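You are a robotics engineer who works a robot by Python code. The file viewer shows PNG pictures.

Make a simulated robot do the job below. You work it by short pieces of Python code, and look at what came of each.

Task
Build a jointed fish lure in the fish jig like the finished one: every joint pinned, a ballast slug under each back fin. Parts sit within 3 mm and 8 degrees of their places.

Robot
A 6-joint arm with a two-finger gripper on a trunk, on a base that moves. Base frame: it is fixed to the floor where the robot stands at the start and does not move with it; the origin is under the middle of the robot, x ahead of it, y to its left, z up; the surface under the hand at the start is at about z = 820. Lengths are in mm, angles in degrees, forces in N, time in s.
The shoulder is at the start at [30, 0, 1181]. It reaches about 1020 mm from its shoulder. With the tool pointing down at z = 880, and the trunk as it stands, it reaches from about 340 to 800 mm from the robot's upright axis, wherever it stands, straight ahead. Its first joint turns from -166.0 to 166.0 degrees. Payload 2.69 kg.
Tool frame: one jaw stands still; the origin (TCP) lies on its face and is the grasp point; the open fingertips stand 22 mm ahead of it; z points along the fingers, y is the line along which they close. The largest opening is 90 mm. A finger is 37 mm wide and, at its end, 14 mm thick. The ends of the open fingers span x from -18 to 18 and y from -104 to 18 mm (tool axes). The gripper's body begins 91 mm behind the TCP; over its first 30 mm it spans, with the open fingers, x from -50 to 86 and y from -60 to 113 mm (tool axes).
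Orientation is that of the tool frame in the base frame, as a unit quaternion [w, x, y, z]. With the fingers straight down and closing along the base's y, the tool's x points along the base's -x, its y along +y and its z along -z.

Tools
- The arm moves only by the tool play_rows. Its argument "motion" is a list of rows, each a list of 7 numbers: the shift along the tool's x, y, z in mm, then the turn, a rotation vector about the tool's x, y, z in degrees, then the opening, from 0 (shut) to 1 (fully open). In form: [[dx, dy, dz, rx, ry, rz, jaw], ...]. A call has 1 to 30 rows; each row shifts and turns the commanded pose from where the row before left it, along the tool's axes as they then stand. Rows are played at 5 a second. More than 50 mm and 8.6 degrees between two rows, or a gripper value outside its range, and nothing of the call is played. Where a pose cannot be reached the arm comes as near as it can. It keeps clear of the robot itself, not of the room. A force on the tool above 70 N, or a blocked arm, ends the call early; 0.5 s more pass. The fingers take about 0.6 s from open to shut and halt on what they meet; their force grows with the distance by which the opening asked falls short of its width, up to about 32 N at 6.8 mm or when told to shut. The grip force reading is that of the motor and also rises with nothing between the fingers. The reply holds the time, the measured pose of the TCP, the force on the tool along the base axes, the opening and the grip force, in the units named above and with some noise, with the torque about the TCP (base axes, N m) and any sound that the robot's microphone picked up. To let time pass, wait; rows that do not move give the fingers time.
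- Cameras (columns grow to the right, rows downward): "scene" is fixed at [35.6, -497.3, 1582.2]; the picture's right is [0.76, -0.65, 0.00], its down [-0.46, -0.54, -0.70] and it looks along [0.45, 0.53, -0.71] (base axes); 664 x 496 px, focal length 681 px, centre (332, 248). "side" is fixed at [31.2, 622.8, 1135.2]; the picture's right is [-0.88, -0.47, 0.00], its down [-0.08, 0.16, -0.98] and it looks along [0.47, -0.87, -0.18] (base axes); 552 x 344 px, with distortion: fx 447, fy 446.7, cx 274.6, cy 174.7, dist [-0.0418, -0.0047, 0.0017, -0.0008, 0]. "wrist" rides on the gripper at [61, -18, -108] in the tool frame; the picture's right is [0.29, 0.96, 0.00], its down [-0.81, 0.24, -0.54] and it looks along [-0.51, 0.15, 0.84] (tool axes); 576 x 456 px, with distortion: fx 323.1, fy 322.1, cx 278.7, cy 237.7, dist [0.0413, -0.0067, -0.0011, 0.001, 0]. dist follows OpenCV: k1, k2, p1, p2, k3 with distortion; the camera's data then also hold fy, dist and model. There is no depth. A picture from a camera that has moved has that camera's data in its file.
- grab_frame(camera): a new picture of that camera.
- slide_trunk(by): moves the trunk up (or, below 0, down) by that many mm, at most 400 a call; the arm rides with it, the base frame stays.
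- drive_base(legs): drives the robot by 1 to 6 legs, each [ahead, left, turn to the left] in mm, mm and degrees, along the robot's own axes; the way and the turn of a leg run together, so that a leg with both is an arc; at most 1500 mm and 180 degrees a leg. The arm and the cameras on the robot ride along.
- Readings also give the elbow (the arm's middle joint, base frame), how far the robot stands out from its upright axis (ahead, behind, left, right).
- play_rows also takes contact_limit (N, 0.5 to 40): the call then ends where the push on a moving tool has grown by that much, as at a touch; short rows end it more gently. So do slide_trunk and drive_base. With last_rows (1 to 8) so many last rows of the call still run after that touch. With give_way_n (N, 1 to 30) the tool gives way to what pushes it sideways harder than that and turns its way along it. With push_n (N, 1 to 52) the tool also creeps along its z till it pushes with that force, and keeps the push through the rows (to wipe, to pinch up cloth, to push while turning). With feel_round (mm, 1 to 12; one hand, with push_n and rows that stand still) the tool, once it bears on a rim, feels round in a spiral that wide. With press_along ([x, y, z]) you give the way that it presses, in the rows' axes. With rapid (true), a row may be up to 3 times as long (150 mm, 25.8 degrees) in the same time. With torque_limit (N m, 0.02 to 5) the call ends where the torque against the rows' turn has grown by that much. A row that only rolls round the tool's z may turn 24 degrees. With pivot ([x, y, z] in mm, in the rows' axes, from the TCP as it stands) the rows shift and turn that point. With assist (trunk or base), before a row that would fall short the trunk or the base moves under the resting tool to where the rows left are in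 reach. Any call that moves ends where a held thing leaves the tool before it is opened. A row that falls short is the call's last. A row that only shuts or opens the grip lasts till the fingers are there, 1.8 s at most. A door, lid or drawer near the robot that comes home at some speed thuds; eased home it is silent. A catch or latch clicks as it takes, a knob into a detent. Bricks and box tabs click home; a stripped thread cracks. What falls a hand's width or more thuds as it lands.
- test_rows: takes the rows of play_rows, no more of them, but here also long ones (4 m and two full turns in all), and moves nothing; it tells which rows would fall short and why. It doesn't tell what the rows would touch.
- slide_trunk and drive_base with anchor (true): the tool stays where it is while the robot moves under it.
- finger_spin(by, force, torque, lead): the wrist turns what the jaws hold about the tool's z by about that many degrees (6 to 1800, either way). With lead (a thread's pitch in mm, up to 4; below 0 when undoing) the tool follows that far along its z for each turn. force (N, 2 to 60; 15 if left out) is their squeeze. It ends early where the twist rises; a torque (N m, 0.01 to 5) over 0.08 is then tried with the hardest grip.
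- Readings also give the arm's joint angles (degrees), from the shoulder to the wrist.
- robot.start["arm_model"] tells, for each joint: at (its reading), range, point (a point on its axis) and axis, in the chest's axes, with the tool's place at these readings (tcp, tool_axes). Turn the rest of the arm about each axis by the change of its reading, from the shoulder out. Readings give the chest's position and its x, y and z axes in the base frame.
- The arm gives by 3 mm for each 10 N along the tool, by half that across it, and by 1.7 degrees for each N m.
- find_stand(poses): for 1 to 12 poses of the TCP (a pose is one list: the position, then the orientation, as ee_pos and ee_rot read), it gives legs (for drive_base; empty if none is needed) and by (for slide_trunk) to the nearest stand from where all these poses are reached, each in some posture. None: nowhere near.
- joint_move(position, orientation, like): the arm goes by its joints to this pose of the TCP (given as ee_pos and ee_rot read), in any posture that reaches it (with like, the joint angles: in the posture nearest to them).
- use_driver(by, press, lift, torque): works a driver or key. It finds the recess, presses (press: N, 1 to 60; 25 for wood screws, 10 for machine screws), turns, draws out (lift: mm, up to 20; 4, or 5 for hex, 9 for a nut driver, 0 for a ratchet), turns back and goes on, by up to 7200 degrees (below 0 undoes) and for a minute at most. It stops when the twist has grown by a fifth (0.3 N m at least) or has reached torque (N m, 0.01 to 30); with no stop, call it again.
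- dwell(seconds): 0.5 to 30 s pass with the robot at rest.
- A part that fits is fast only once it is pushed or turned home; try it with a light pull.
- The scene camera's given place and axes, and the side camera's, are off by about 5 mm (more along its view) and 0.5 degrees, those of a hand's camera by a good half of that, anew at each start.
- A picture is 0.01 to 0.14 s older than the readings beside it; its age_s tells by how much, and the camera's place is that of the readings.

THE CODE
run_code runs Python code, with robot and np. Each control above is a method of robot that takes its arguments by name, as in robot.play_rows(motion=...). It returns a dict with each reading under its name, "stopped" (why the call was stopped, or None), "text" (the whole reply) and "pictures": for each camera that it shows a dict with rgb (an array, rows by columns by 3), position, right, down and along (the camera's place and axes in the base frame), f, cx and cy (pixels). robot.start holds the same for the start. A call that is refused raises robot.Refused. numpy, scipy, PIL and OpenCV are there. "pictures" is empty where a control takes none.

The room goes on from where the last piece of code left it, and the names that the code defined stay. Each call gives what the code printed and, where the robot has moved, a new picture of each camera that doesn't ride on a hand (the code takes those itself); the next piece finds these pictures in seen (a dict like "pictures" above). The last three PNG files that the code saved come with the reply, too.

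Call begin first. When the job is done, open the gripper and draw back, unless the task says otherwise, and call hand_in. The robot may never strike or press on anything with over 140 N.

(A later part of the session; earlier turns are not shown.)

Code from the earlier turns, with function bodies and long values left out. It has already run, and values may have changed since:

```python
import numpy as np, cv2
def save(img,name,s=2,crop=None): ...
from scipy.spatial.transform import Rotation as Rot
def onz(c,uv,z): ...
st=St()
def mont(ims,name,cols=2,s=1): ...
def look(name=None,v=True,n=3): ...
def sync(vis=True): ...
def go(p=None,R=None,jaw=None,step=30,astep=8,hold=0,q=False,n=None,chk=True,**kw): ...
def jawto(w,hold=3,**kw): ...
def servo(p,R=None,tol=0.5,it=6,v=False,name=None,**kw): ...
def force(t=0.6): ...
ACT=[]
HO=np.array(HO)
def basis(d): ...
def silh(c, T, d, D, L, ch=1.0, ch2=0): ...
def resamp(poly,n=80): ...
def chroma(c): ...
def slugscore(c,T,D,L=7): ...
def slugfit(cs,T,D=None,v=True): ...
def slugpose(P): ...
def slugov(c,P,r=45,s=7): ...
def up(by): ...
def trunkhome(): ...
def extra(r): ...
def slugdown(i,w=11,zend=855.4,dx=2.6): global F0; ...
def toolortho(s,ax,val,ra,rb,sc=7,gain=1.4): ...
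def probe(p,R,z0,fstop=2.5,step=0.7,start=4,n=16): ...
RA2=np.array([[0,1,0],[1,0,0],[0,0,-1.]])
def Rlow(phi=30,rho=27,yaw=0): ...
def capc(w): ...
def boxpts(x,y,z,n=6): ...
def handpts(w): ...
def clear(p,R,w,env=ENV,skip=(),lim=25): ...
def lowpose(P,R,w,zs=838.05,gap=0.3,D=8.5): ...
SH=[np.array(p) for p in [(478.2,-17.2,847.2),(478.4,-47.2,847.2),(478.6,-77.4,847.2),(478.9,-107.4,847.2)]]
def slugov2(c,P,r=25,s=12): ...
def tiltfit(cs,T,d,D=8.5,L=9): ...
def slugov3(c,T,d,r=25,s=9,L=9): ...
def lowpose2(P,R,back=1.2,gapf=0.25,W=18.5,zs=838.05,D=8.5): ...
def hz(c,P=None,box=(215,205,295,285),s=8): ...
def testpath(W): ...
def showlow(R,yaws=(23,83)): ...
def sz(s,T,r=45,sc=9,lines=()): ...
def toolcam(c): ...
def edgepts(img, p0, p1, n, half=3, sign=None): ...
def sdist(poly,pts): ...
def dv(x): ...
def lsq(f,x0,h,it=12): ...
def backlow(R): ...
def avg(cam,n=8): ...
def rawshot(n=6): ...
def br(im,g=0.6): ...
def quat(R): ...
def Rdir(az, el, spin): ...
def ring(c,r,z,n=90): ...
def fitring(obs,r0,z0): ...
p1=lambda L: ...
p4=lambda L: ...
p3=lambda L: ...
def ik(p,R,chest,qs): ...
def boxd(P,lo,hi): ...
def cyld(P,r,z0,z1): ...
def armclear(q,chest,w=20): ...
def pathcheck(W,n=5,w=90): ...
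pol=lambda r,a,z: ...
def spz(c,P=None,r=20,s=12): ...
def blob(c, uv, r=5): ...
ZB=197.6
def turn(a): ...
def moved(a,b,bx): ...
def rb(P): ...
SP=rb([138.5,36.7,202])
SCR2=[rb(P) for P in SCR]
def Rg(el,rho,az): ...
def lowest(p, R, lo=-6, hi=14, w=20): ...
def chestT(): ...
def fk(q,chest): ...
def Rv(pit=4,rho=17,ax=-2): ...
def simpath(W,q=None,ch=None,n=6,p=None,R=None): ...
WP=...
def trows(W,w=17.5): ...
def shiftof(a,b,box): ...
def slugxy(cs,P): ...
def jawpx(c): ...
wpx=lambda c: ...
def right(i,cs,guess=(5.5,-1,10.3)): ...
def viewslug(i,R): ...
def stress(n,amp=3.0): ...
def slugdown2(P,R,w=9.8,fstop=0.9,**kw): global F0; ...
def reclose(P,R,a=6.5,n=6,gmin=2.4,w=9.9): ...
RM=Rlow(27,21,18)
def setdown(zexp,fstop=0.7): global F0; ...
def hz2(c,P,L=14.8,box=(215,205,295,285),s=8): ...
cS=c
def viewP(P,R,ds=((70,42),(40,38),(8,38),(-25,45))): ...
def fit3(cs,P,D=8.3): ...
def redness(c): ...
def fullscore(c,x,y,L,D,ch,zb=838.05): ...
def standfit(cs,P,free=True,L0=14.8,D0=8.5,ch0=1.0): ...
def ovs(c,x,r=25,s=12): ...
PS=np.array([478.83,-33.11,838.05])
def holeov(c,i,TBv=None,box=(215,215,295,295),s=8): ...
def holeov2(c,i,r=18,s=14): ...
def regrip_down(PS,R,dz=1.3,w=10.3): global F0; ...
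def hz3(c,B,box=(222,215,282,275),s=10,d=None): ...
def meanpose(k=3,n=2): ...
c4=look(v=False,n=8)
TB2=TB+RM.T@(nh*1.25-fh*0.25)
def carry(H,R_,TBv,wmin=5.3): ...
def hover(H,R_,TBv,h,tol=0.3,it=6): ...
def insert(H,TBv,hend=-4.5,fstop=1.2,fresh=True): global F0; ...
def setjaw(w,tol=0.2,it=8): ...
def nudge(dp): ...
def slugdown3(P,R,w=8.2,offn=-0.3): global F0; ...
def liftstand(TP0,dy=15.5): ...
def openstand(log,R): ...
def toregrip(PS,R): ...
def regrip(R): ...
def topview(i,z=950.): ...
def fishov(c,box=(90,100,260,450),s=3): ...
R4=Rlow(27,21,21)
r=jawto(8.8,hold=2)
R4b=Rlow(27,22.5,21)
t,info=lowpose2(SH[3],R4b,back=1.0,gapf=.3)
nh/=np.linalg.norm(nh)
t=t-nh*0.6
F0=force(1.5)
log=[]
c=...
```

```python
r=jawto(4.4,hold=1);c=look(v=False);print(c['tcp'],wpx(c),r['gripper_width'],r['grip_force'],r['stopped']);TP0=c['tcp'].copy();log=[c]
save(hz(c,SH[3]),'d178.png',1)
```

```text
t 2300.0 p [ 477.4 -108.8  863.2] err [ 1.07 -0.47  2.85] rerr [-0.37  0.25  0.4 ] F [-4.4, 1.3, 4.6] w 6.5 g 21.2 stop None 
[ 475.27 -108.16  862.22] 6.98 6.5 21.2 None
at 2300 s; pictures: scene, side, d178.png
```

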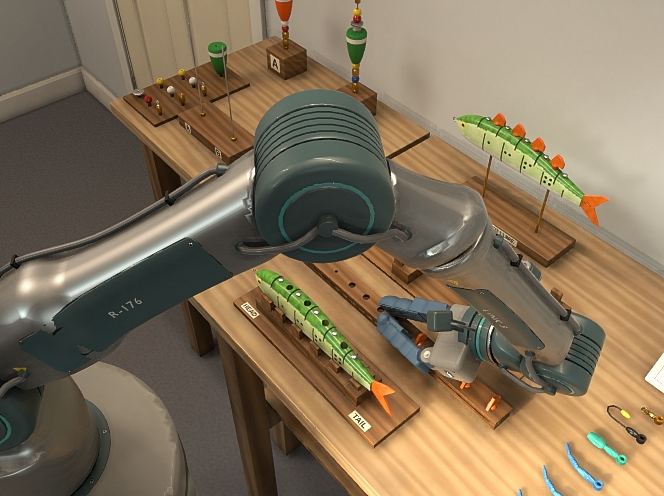

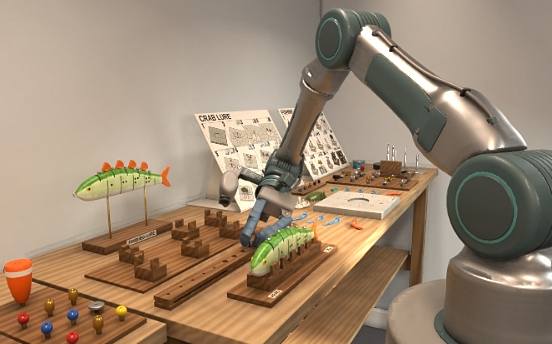

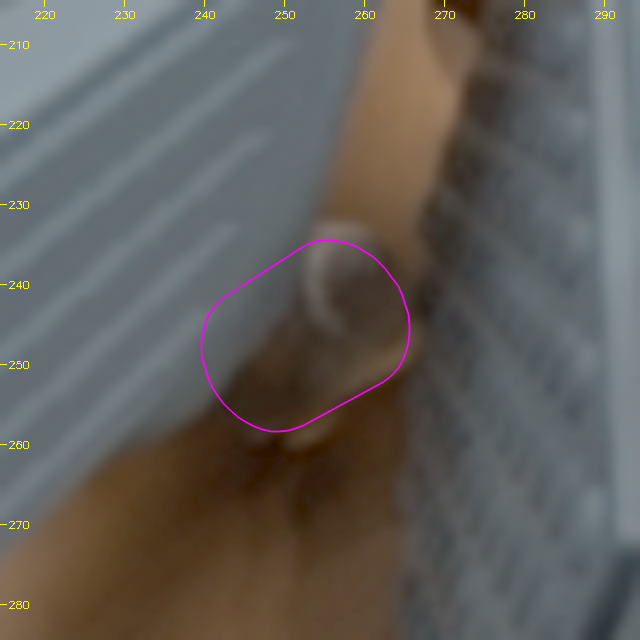

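```python
up(1.3);log=liftstand(TP0+[0.4,0,0])
mont([hz(c) for c in (log[2],log[3],log[-1])],'d179.png',cols=3)
```

```text
[ 1.35 -0.4   2.94] 6.5 20.6 [0.4, -0.3, -0.8]
[ 1.   -0.27  6.71] 6.5 20.7 [-0.1, 0.2, -0.3]
[ 0.64 -0.73  9.2 ] 6.5 21.0 [0.5, 0.3, -0.5]
 t 2303.8 p [476.1 -93.3 871.1] err [ 0.03 -0.64  0.18] rerr [-0.42 -0.01  0.31] F [-0.2, 0.0, -0.6] w 6.5 g 20.6 stop None 
 1.3:0.1 1.3:0.5 1.2:-0.1 -0.0:0.0 -0.0:-0.1 0.1:-0.3 -0.0:3.6 [-0.63 -0.24  3.58] 6.5 20.7 [475.57 -91.99 867.99]
at 2313 s; pictures: scene, side, d179.png
```

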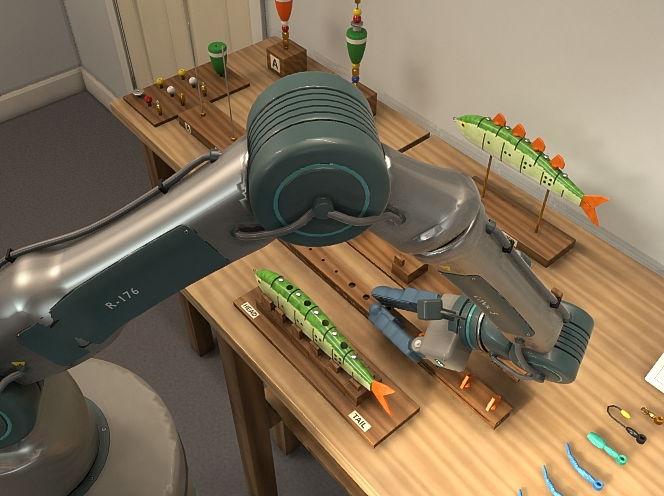

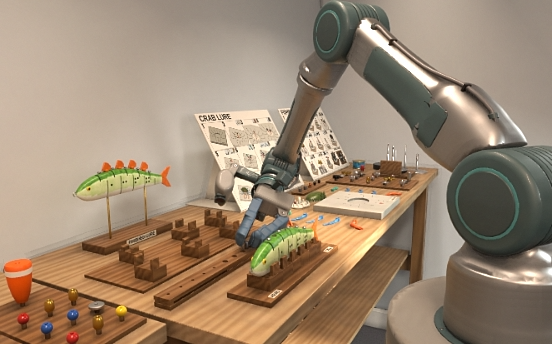

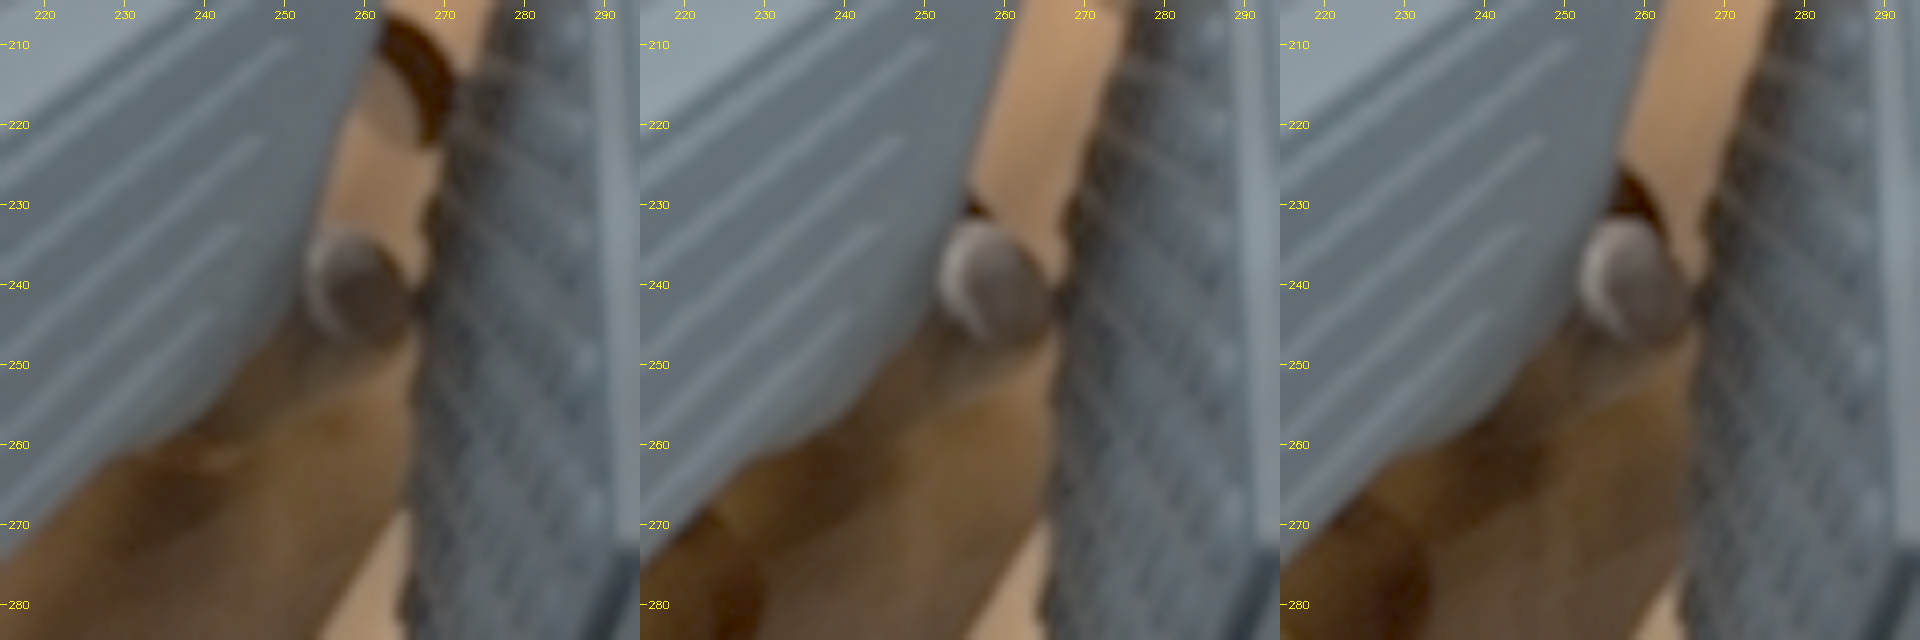

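```python
ZT=log[-1]['tcp'].copy();PS4=ZT+R4b@(RM.T@np.array([2.46,0.27,-13.8]))+[0.2,0,0];PS4[2]=838.05
r=jawto(10.8,hold=2);c0=look(v=False,n=8);print('opened',c0['tcp']-ZT,PS4)
st.cp=c0['tcp'].copy();piv=np.array([2.5,0.3,-14.]);go(st.cp+piv-(R4@R4b.T)@piv+[0.5,0.2,0],R4,hold=2,q=True)
c05=look(v=False,n=8)
mont([hz3(cS,PS),hz3(c0,PS4),hz3(c05,PS4)],'d180.png',cols=3)
```

```text
t 2313.6 p [476.2 -92.9 867.2] err [ 0.13 -0.24  0.18] rerr [-0.34 -0.11  0.49] F [-0.2, -1.7, 0.8] w 10.1 g 0.0 stop None 
opened [ 0.44  0.3  -0.96] [478.55 -91.47 838.05]
at 2314 s; pictures: scene, side, d180.png
```

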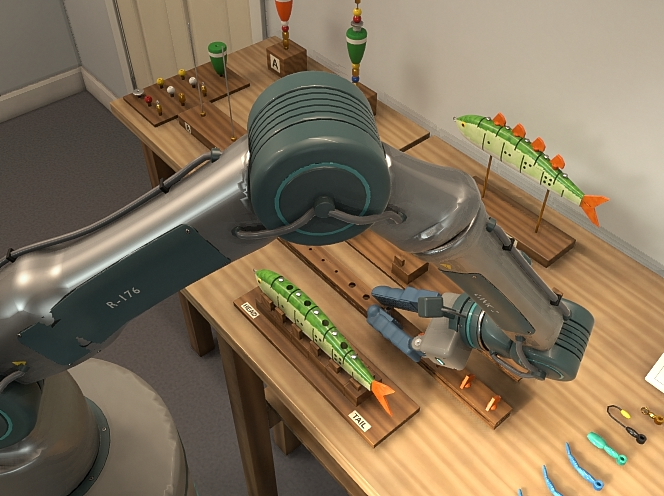

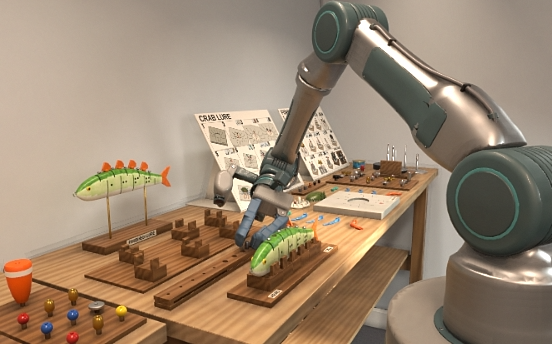

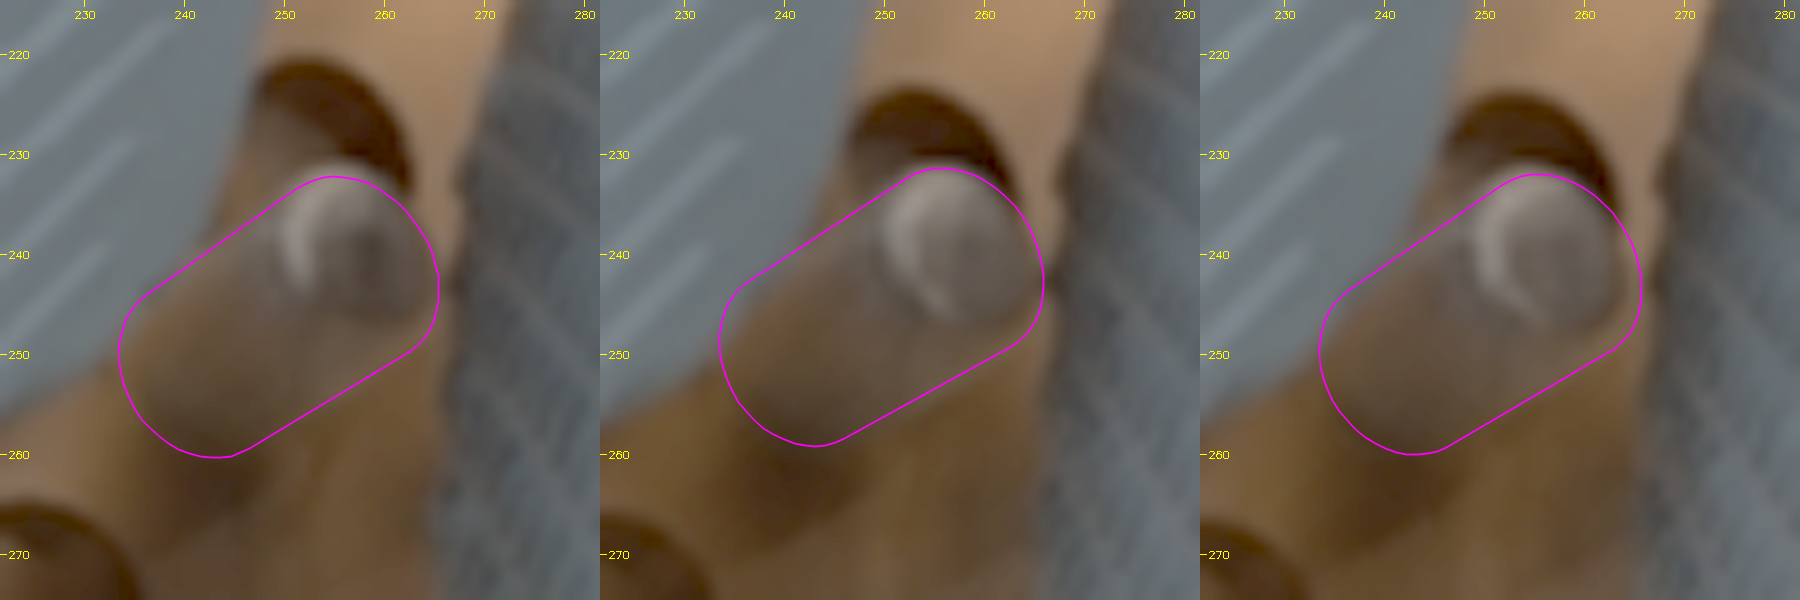

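```python
PS4=PS4+[-0.2,-0.35,0.25];t,c1=toregrip(PS4,R4);print(c1['tcp']-t)
if np.abs(c1['tcp']-t).max()<0.65:
    cr=regrip(R4)
    mont([hz3(c1,PS4)]+[hz3(c,c['tcp']+c['tR']@TB2) for c in (c4,cr[1],cr[2])],'d181.png',cols=2)
```

```text
[-0.24  0.66  0.39]
[ 0.26 -0.22  0.15]
[ 0.31 -0.11  0.18]
 t 2316.7 p [477.4 -92.7 866.4] err [ 0.92 -1.11 -0.26] rerr [-0.26 -0.31  0.44] F [0.4, 0.0, 1.1] w 6.7 g 23.8 stop None 
[ 0.39 -0.04  0.15] [-0.87 -0.01  0.67]
t 8 [23.5, 24.0, 23.8, 23.9, 23.7, 23.4, 23.6, 23.5, 23.8, 23.9, 23.2, 24.1]
at 2326 s; pictures: scene, side, d181.png
```

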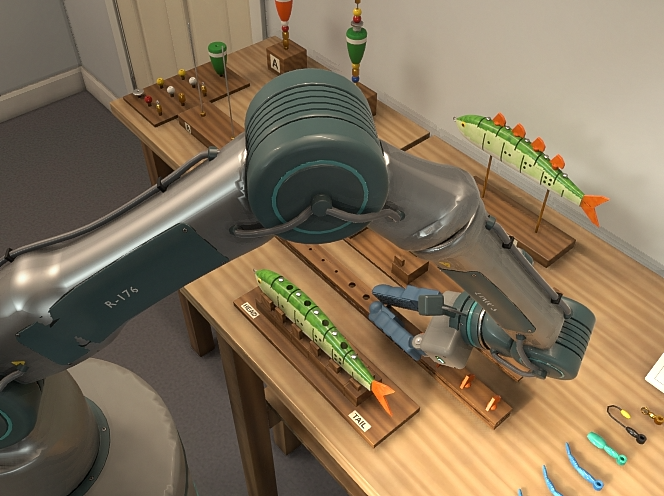

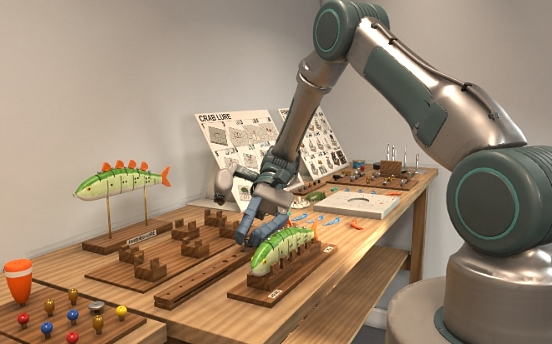

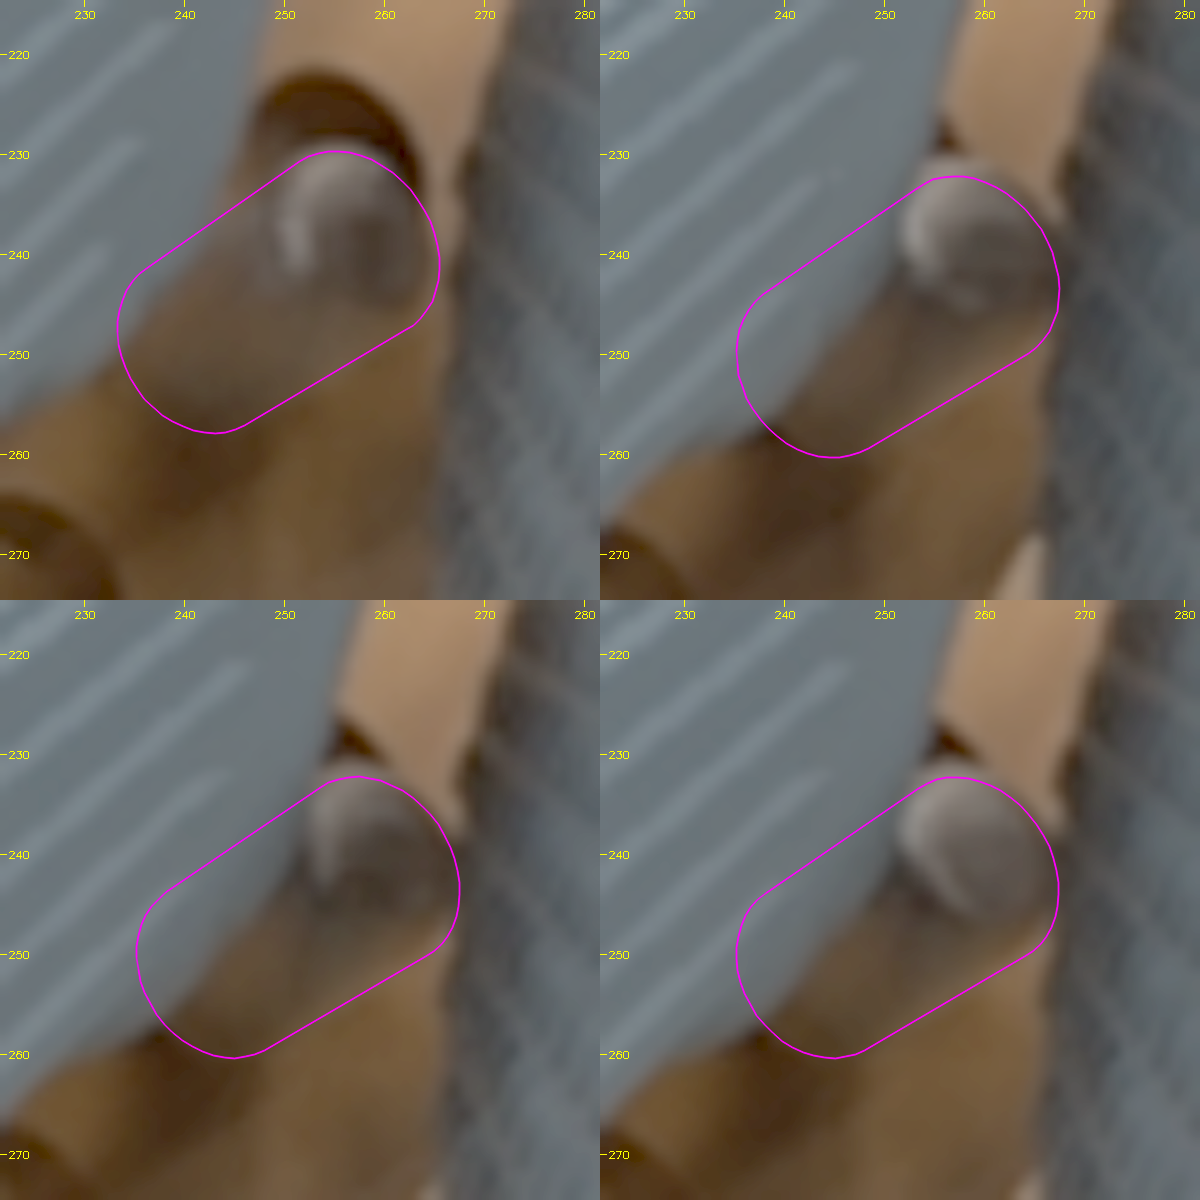

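```python
H1=np.array([374.12,-10.93,904.9]);RF1=Rlow(27,21,-18)
TB4=TB2+RM.T@np.array([0,0,-0.4])
p=carry(H1,RF1,TB4)
c=hover(H1,RF1,TB4,5.0)
log=insert(H1,TB4,hend=1.6)
mont([holeov(c,0,TB4),holeov(log[-1],0,TB4)],'h182.png',cols=2)
```

```text
up 6.7 24.0 | turn 6.7 23.3 | over 6.7 23.6 | hover e [ 0.26 -0.01 -0.19] rot [ 0.07 -0.26 -0.08] it 2 6.7 22.9
[ 0.23 -0.27  3.46] [-0.19  0.17 -0.09] 6.7 24.3
[0.47 0.29 1.94] [ 0.26 -0.09 -0.03] 6.7 22.8
at 2337 s; pictures: scene, side, h182.png
```

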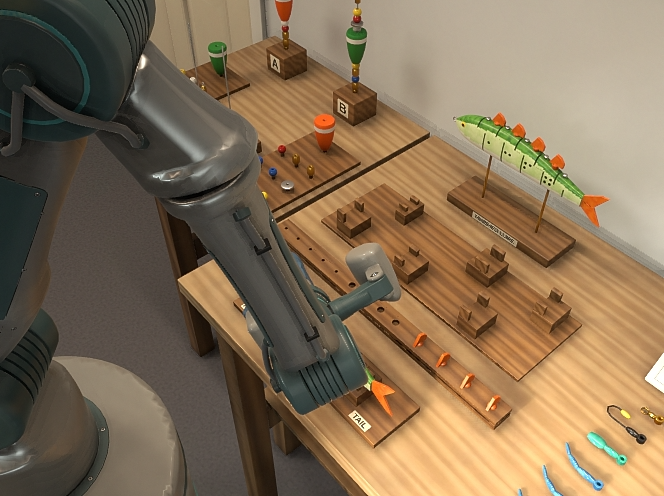

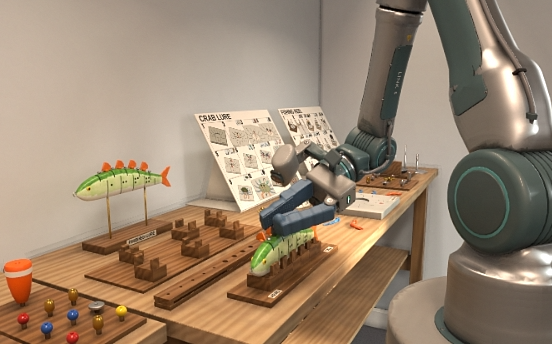

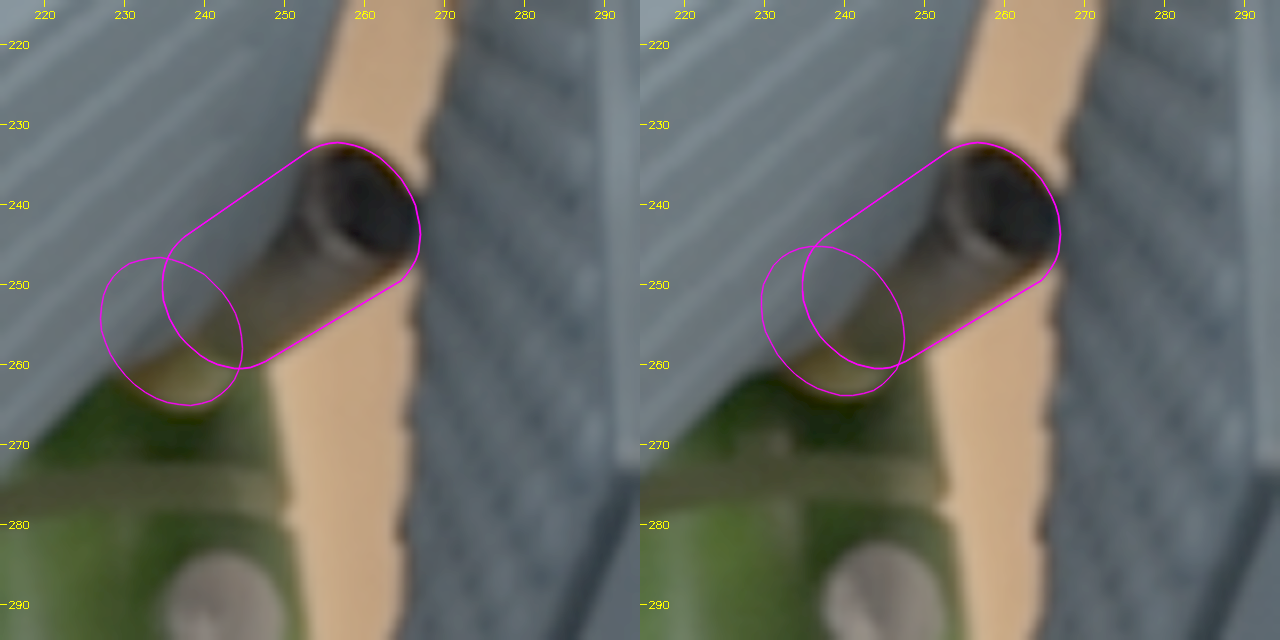

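```python
log=insert(H1,TB4,hend=-5.3,fstop=1.3,fresh=False)
mont([holeov(c,0,TB4) for c in (log[len(log)//2],log[-1])],'h183.png',cols=2)
```

```text
[0.4  0.09 0.97] [-0.11  0.24 -0.16] 6.7 23.7
[0.43 0.04 1.04] [0.05 0.08 0.08] 6.7 23.3
[ 0.11 -0.49 -0.1 ] [-0.05  0.21 -0.23] 6.7 23.7
[ 0.27 -0.01 -1.16] [ 0.37 -0.04 -0.4 ] 6.7 23.9
[ 0.26 -0.03 -1.13] [ 0.   -0.42  0.1 ] 6.7 23.5
[ 0.68 -0.7  -2.17] [-0.13  0.59  0.13] 6.7 22.9
[ 0.73 -0.14 -3.44] [-0.54  0.15  0.16] 6.7 23.6
[ 0.32 -0.6  -3.27] [-0.3  -0.16 -0.28] 6.7 23.4
[ 0.24 -0.03 -4.33] [-0.56 -0.31 -0.27] 6.7 23.2
[ 0.28 -0.01 -4.39] [ 0.19 -0.26  0.15] 6.7 23.3
[ 0.12 -0.48 -5.56] [-0.43 -0.28  0.33] 6.7 23.5
at 2350 s; pictures: scene, side, h183.png
```

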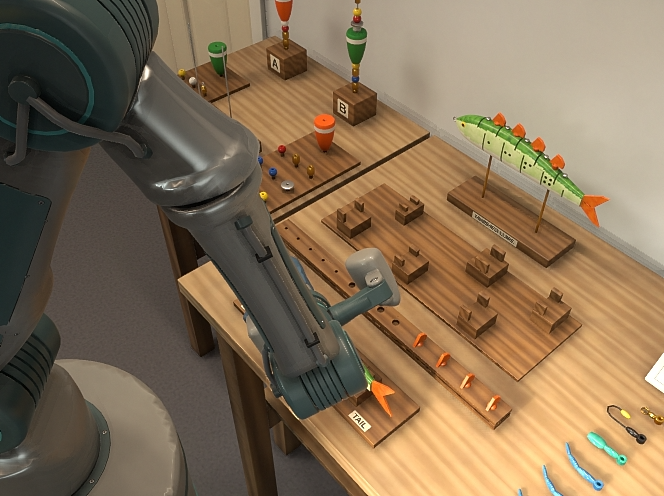

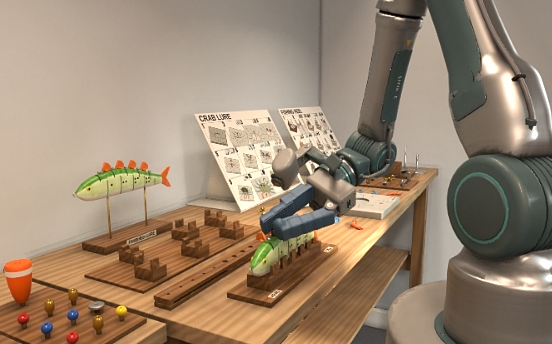

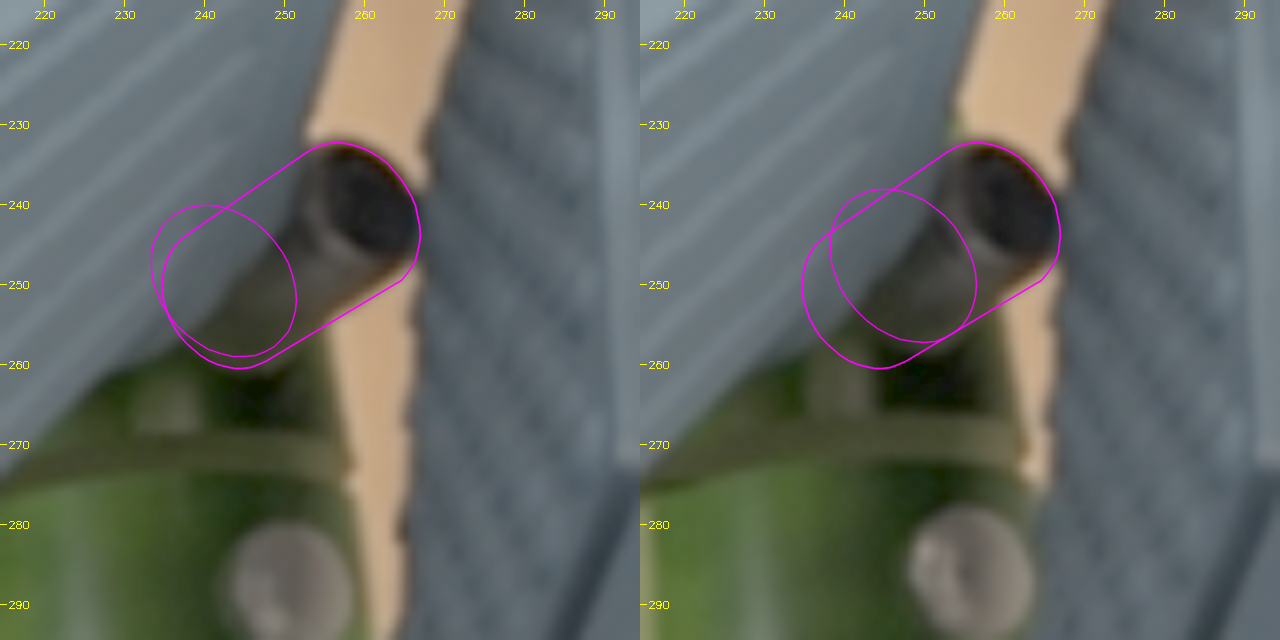

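```python
r=jawto(10,hold=3);c=look(v=False,n=4);a=holeov(c,0)
up(25);sync();trunkhome()
if ('s',1) in ACT: ACT.remove(('s',1))
go([st.cp[0],st.cp[1],970],q=True);jawto(45,q=True)
c1=topview(0);c2=topview(2)
mont([a[:600,:600],holeov2(c1,0,25,12),holeov2(c2,2,25,12)],'h184.png',cols=3);save(c2['rgb'],'h184w.png',2)
```

```text
t 2350.6 p [372.3 -10.2 927.7] err [ 0.34 -1.13 -0.07] rerr [ 0.1  -0.09 -0.08] F [0.0, 0.3, 0.2] w 10.0 g 0.0 stop None 
servo [413.03  20.41 949.07] e [-0.04  0.66 -0.93] rot [ 0.09 -0.1   0.01] n 127 125 sd 0.21 it 0 F [-0.07, -0.15, -0.17] w 44.7
servo [414.96 -52.13 950.56] e [0.82 0.12 0.56] rot [ 0.04 -0.14 -0.03] n 134 65 sd 0.2 it 0 F [-0.15, 0.51, -0.13] w 44.7
at 2360 s; pictures: scene, side, h184.png, h184w.png
```

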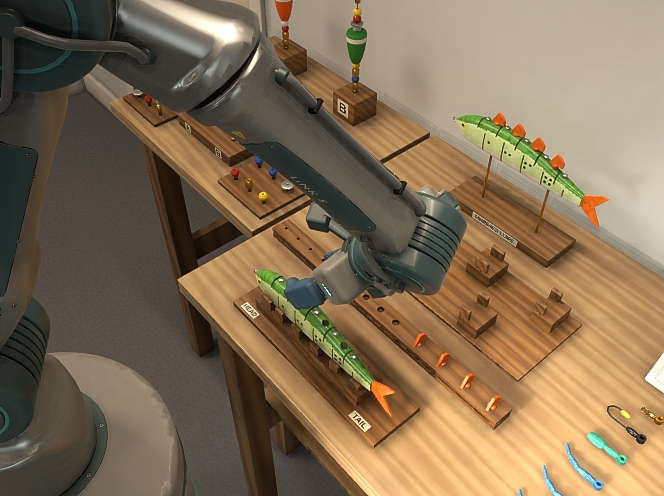

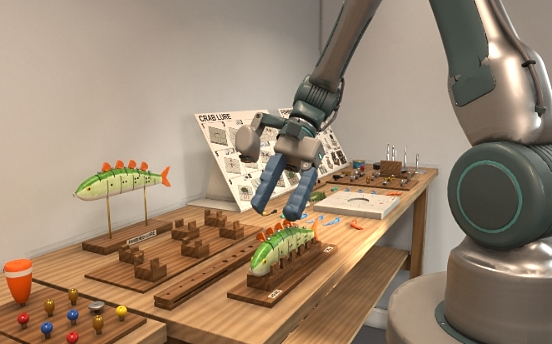

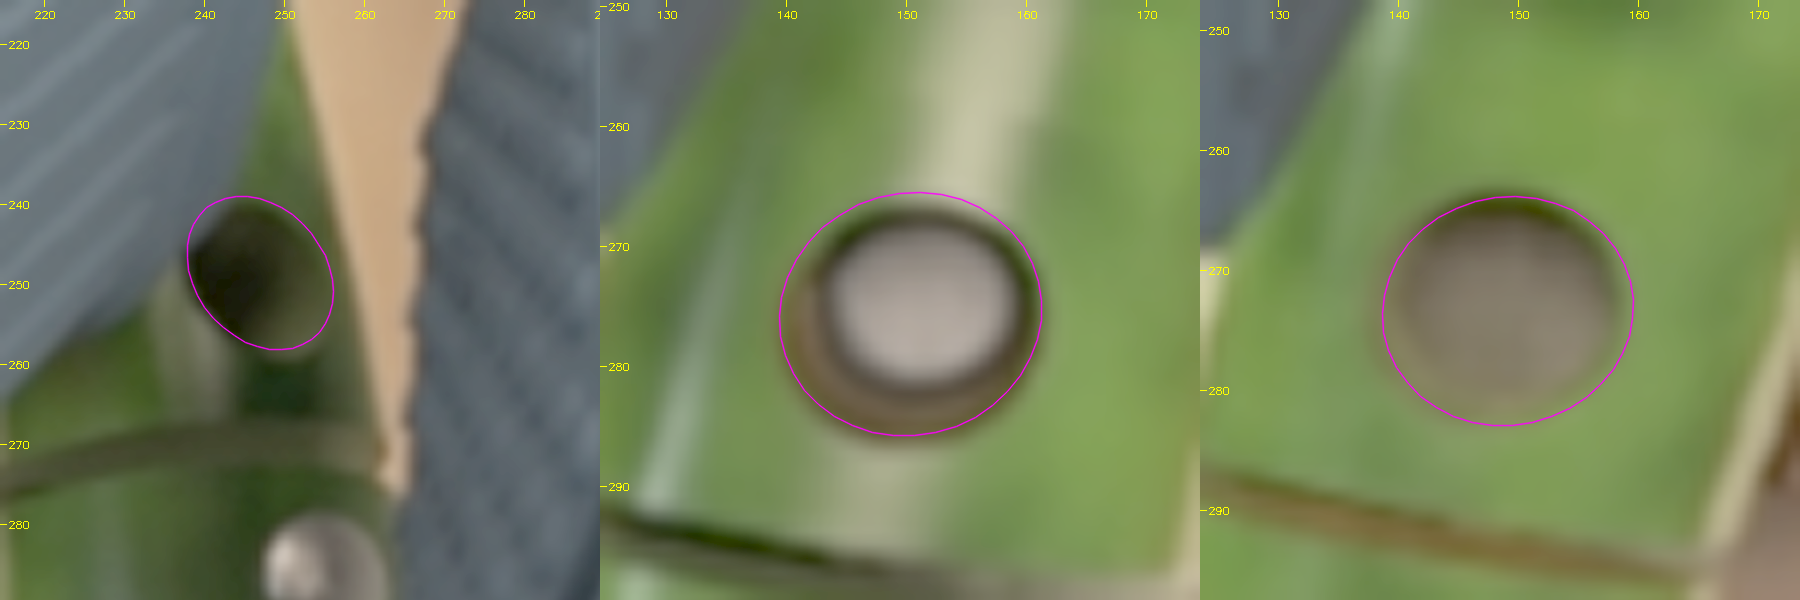

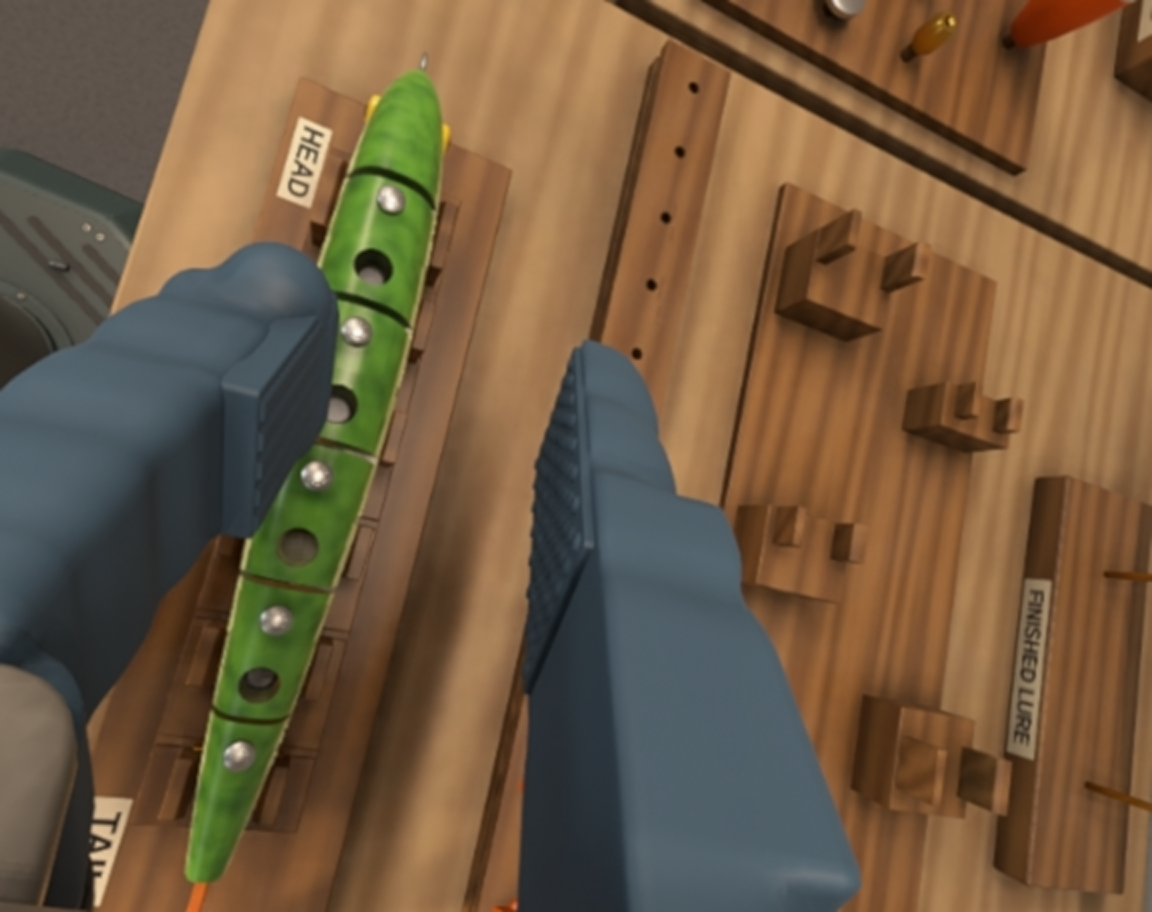

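```python
HO[2]=onz(c2,(148.4,273.1),HO[2][2]);print(HO[2])
print(SP,ZB,SCR2)
for w in WP: print(np.round(w[0],1),w[1].round(2).tolist())
print(st.last['text'])
```

```text
[374.82 -82.86 898.78]
[ 56.75 135.31 202.  ] 197.6 [array([ 82.3 , 182.55, 197.52]), array([ 67.31, 187.98, 197.97]), array([-33.91, 192.29, 197.74]), array([ 35.9 ,  88.7 , 204.83]), array([-54.99,  70.38, 206.5 ])]
[ 45. 300. 400.] [[0.12, -0.98, -0.17], [-0.71, 0.03, -0.7], [0.69, 0.21, -0.69]]
[ 45. 300. 400.] [[0.98, -0.2, -0.02], [-0.16, -0.69, -0.71], [0.12, 0.7, -0.71]]
[ 45. 300. 400.] [[0.52, 0.85, -0.02], [0.6, -0.38, -0.71], [-0.61, 0.35, -0.71]]
[ 55. 280. 380.] [[0.3, 0.91, 0.3], [0.76, -0.03, -0.65], [-0.58, 0.42, -0.69]]
[ 65. 250. 340.] [[0.14, 0.91, 0.4], [0.96, -0.03, -0.27], [-0.23, 0.42, -0.88]]
[ 68 180 280] [[0.08, 0.94, 0.33], [0.99, -0.03, -0.15], [-0.13, 0.34, -0.93]]
[ 70 137 250] [[0.07, 0.96, 0.29], [0.99, -0.03, -0.11], [-0.1, 0.29, -0.95]]
[ 70 137 224] [[0.07, 0.96, 0.29], [0.99, -0.03, -0.11], [-0.1, 0.29, -0.95]]
time_s: 2359.6
ee_pos: [415.2, -53.3, 951.2]
ee_rot: [-0.182, 0.64, 0.684, 0.299]
contact_force: [-1.2, 0.2, -1.2]
mean force: [-0.15, 0.51, -0.13]
wrist_torque: [0.0, -0.01, 0.01]
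gripper_width: 44.7
grip_force: 0.1
joint angles: [87.5, 18.0, 0.0, 122.8, 43.3, 63.8, 25.6]
elbow: [155.6, -62.4, 1397.4]
joints allow a turn about the tool's z of: [140.0, -190.0]
trunk travel left (down, up): [-90.0, 450.0]
robot x, y, heading: [2.8, 0.3, 55.3]
stands out: [270.0, 270.0, 270.0, 522.0]
chest position: [1.0, -1.3, 1024.1]
chest axes: [[0.571, 0.8209, -0.0006], [-0.8209, 0.571, 0.002], [0.002, -0.0007, 1.0]]
stops so far: 1, the hardest at 81 N
at 2360 s; pictures: none, as the robot has not moved
```

```python
go([st.cp[0],st.cp[1],975],q=True);go([497,20,960],RA2,q=True,astep=6);sync();jawto(40,q=True)
c=servo([497.5,20,880],RA2,tol=0.8);c=servo([497.5,20,866],RA2,tol=0.8,contact_limit=4);print(clear(np.array([495,20,844.]),RA2,40,lim=12))
F0=force(1.0)
for k in range(7): up(-3)
print(force(0.6)-F0,look(v=False)['tcp'])
for k in range(10):
    go(st.cp+[-0.6,0,0],hold=1,q=True,contact_limit=3);F=force(0.6)-F0;print(F,end=' ')
    if F[0]>0.8: break
print(look(v=False)['tcp'])
```

```text
servo [497.89  20.31 879.45] e [ 0.39  0.31 -0.55] rot [-0.01  0.18 -0.15] n 31 8 sd 0.25 it 1 F [-0.18, -0.34, 0.24] w 40.0
servo [497.77  19.96 865.48] e [ 0.27 -0.04 -0.52] rot [-0.04  0.15 -0.12] n 18 6 sd 0.26 it 0 F [0.56, 0.1, -0.34] w 40.0
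[('fixed', 'table', 2.5), ('fixed', 'strip', 1.0), ('fixedback', 'table', 10.5), ('fixedback', 'strip', 10.5)]
[0.2  0.08 0.37] [498.69  19.98 844.24]
[-0.25 -0.05  0.04] [-0.06 -0.19  0.04] [ 0.4  -0.27  0.19] [ 0.25 -0.29  0.08] [-0.2  -0.28  0.22] [-0.07  0.13  0.12] [ 0.37 -0.21  0.29]  t 2382.3 p [494.6  18.4 843.8] err [ 1.76 -1.58 -0.94] rerr [-0.08  0.24 -0.08] F [1.2, -0.1, 1.0] w 40.0 g 0.1 stop stopped in row 2: the force on the tool changed by as much as was asked; the commanded pose now lies on the row's line, as far along as the tool got 
   >> ["stopped in row 2: the force on the tool changed by as much as was asked; the commanded pose now lies on the row's line, as far along as the tool got"]
[ 0.75 -0.61  1.21] [ 1.09 -0.66  0.94] [493.96  18.98 842.85]
at 2384 s; pictures: scene, side
```

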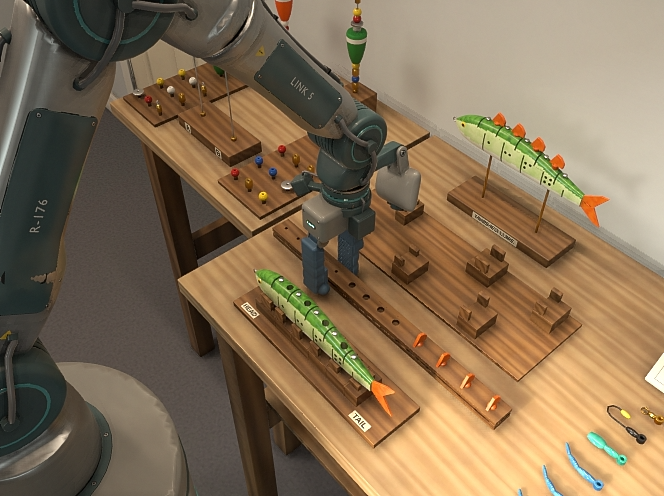

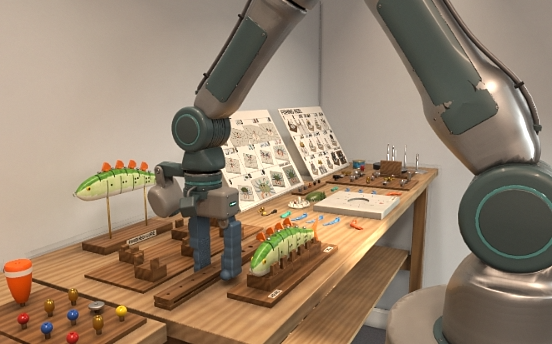

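```python
def trial(a,w0=37):
    jawto(w0,hold=1,q=True);r=jawto(a,hold=2,q=True);g1=r['grip_force'];r2=robot.dwell(seconds=1.0);st.last=r2;r3=go(hold=1,q=True)
    print('ask %.1f w %.1f g %.1f -> %.1f -> %.1f (w %.1f)'%(a,r['gripper_width'],g1,r2['grip_force'],r3['grip_force'],r3['gripper_width']),r3['contact_force'])
for a in (33,32.5,32,31.5,31,30.5,30,29.5,29,28,27): trial(a)
```

```text
ask 33.0 w 32.7 g 0.0 -> 0.1 -> 0.0 (w 32.7) [1.3, -0.3, 1.4]
ask 32.5 w 32.8 g 0.1 -> 0.2 -> 0.0 (w 32.8) [2.2, 2.8, -0.5]
ask 32.0 w 32.1 g 1.0 -> 1.3 -> 1.3 (w 32.0) [1.8, -1.5, 0.0]
ask 31.5 w 32.2 g 2.5 -> 2.7 -> 2.2 (w 32.2) [4.1, 3.1, 0.6]
ask 31.0 w 32.2 g 3.0 -> 2.8 -> 3.4 (w 32.2) [0.9, -1.0, 0.8]
ask 30.5 w 32.0 g 6.2 -> 6.1 -> 6.8 (w 32.0) [1.3, -1.0, -0.6]
ask 30.0 w 31.8 g 6.3 -> 6.7 -> 6.2 (w 31.8) [1.1, 0.0, 1.0]
ask 29.5 w 31.9 g 10.4 -> 9.7 -> 9.8 (w 31.9) [1.4, -0.1, 1.2]
ask 29.0 w 32.0 g 12.6 -> 12.6 -> 13.1 (w 32.0) [-0.8, 2.6, -0.8]
ask 28.0 w 32.0 g 19.8 -> 19.3 -> 18.9 (w 32.0) [0.8, -0.4, 0.1]
ask 27.0 w 31.9 g 18.6 -> 19.8 -> 19.1 (w 31.9) [0.9, 0.2, 1.9]
at 2422 s; pictures: scene, side
```

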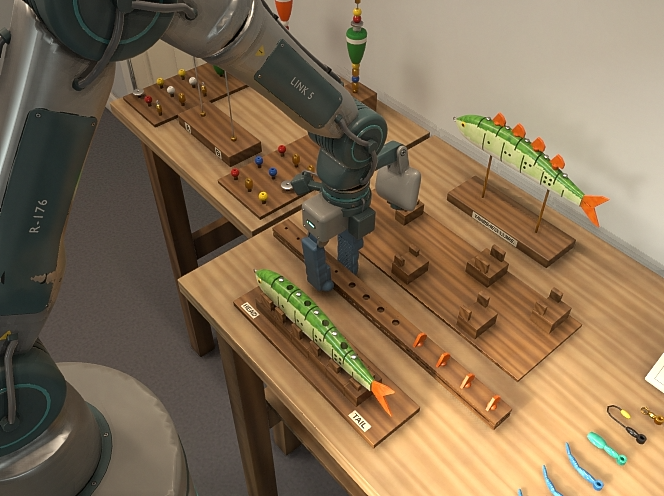

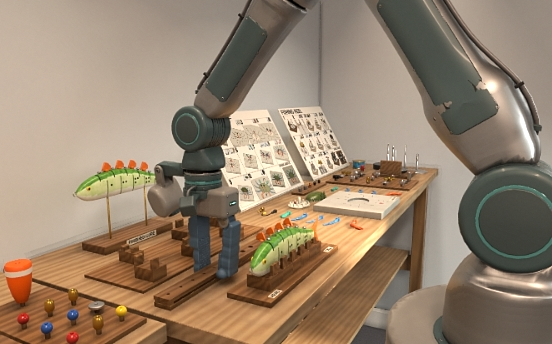

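```python
jawto(40,q=True);go(st.cp+[2,0,0],q=True,contact_limit=5);up(21);sync();go(st.cp+[0,0,90],q=True);trunkhome();sync()
for k,v in list(globals().items()):
    try:
        if isinstance(v,list) and len(v)>1 and all(isinstance(x,(tuple,list)) and len(x)==2 and np.shape(x[1])==(3,3) for x in v):
            print(k,[(np.round(x[0]).tolist(),(round(np.degrees(np.arctan2(x[1][1,2],x[1][0,2]))),round(np.degrees(np.arcsin(-x[1][2,2]))),round(x[1][2,0],2))) for x in v])
    except Exception as e: pass
import linecache
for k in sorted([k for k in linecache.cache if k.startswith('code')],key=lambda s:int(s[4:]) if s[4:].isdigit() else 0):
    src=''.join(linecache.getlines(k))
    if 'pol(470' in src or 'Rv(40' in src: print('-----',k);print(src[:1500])
```

```text
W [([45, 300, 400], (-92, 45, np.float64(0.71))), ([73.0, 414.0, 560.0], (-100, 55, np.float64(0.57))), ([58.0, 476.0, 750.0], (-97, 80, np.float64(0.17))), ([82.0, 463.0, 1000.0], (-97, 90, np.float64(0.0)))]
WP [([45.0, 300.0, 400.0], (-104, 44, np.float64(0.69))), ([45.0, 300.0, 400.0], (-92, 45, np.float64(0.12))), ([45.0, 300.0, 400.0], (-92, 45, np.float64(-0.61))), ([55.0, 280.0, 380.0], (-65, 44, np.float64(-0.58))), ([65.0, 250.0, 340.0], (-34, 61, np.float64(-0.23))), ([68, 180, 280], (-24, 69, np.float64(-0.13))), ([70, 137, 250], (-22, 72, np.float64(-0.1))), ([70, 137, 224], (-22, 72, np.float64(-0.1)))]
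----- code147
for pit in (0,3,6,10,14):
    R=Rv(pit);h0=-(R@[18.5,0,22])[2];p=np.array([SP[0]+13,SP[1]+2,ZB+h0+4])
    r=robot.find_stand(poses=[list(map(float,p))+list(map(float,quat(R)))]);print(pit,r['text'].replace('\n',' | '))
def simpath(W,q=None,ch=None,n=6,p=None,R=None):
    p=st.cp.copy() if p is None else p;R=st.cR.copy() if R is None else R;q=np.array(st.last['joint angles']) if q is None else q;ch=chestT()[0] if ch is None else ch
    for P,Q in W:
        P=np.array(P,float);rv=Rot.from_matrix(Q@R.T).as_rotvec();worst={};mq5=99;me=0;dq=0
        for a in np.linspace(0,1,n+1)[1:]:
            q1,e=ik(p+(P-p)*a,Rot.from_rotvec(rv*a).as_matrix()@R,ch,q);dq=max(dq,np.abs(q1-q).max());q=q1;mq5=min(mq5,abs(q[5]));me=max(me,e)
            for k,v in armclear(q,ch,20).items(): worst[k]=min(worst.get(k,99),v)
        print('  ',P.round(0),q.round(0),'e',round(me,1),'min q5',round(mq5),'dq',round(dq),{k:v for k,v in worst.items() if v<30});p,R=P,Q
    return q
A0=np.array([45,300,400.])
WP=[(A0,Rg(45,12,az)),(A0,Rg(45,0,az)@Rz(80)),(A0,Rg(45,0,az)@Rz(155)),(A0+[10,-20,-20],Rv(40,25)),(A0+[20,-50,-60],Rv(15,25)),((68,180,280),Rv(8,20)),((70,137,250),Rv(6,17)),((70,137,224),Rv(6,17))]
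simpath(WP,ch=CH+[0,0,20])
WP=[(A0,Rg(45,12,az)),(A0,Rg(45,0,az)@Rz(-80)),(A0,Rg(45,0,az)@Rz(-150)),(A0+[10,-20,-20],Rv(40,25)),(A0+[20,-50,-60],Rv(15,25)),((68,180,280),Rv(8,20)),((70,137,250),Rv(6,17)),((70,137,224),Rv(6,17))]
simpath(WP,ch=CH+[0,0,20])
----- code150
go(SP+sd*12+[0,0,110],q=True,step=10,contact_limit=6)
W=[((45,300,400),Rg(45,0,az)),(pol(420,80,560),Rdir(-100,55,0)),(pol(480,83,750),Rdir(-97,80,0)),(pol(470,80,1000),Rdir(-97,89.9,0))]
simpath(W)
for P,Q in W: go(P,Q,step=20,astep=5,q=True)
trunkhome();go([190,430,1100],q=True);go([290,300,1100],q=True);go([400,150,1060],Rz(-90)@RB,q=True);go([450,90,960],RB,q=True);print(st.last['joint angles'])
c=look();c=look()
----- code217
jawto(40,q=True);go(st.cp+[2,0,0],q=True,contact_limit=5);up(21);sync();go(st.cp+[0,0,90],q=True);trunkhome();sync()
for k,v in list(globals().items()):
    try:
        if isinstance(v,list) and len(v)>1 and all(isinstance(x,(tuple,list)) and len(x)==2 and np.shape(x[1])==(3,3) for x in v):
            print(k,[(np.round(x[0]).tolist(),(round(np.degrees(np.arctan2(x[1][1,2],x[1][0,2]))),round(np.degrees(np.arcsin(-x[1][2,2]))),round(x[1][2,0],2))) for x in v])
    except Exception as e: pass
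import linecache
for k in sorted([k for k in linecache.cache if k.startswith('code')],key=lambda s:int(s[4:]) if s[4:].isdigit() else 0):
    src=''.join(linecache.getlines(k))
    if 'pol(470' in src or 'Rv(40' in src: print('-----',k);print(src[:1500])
at 2427 s; pictures: scene, side
```

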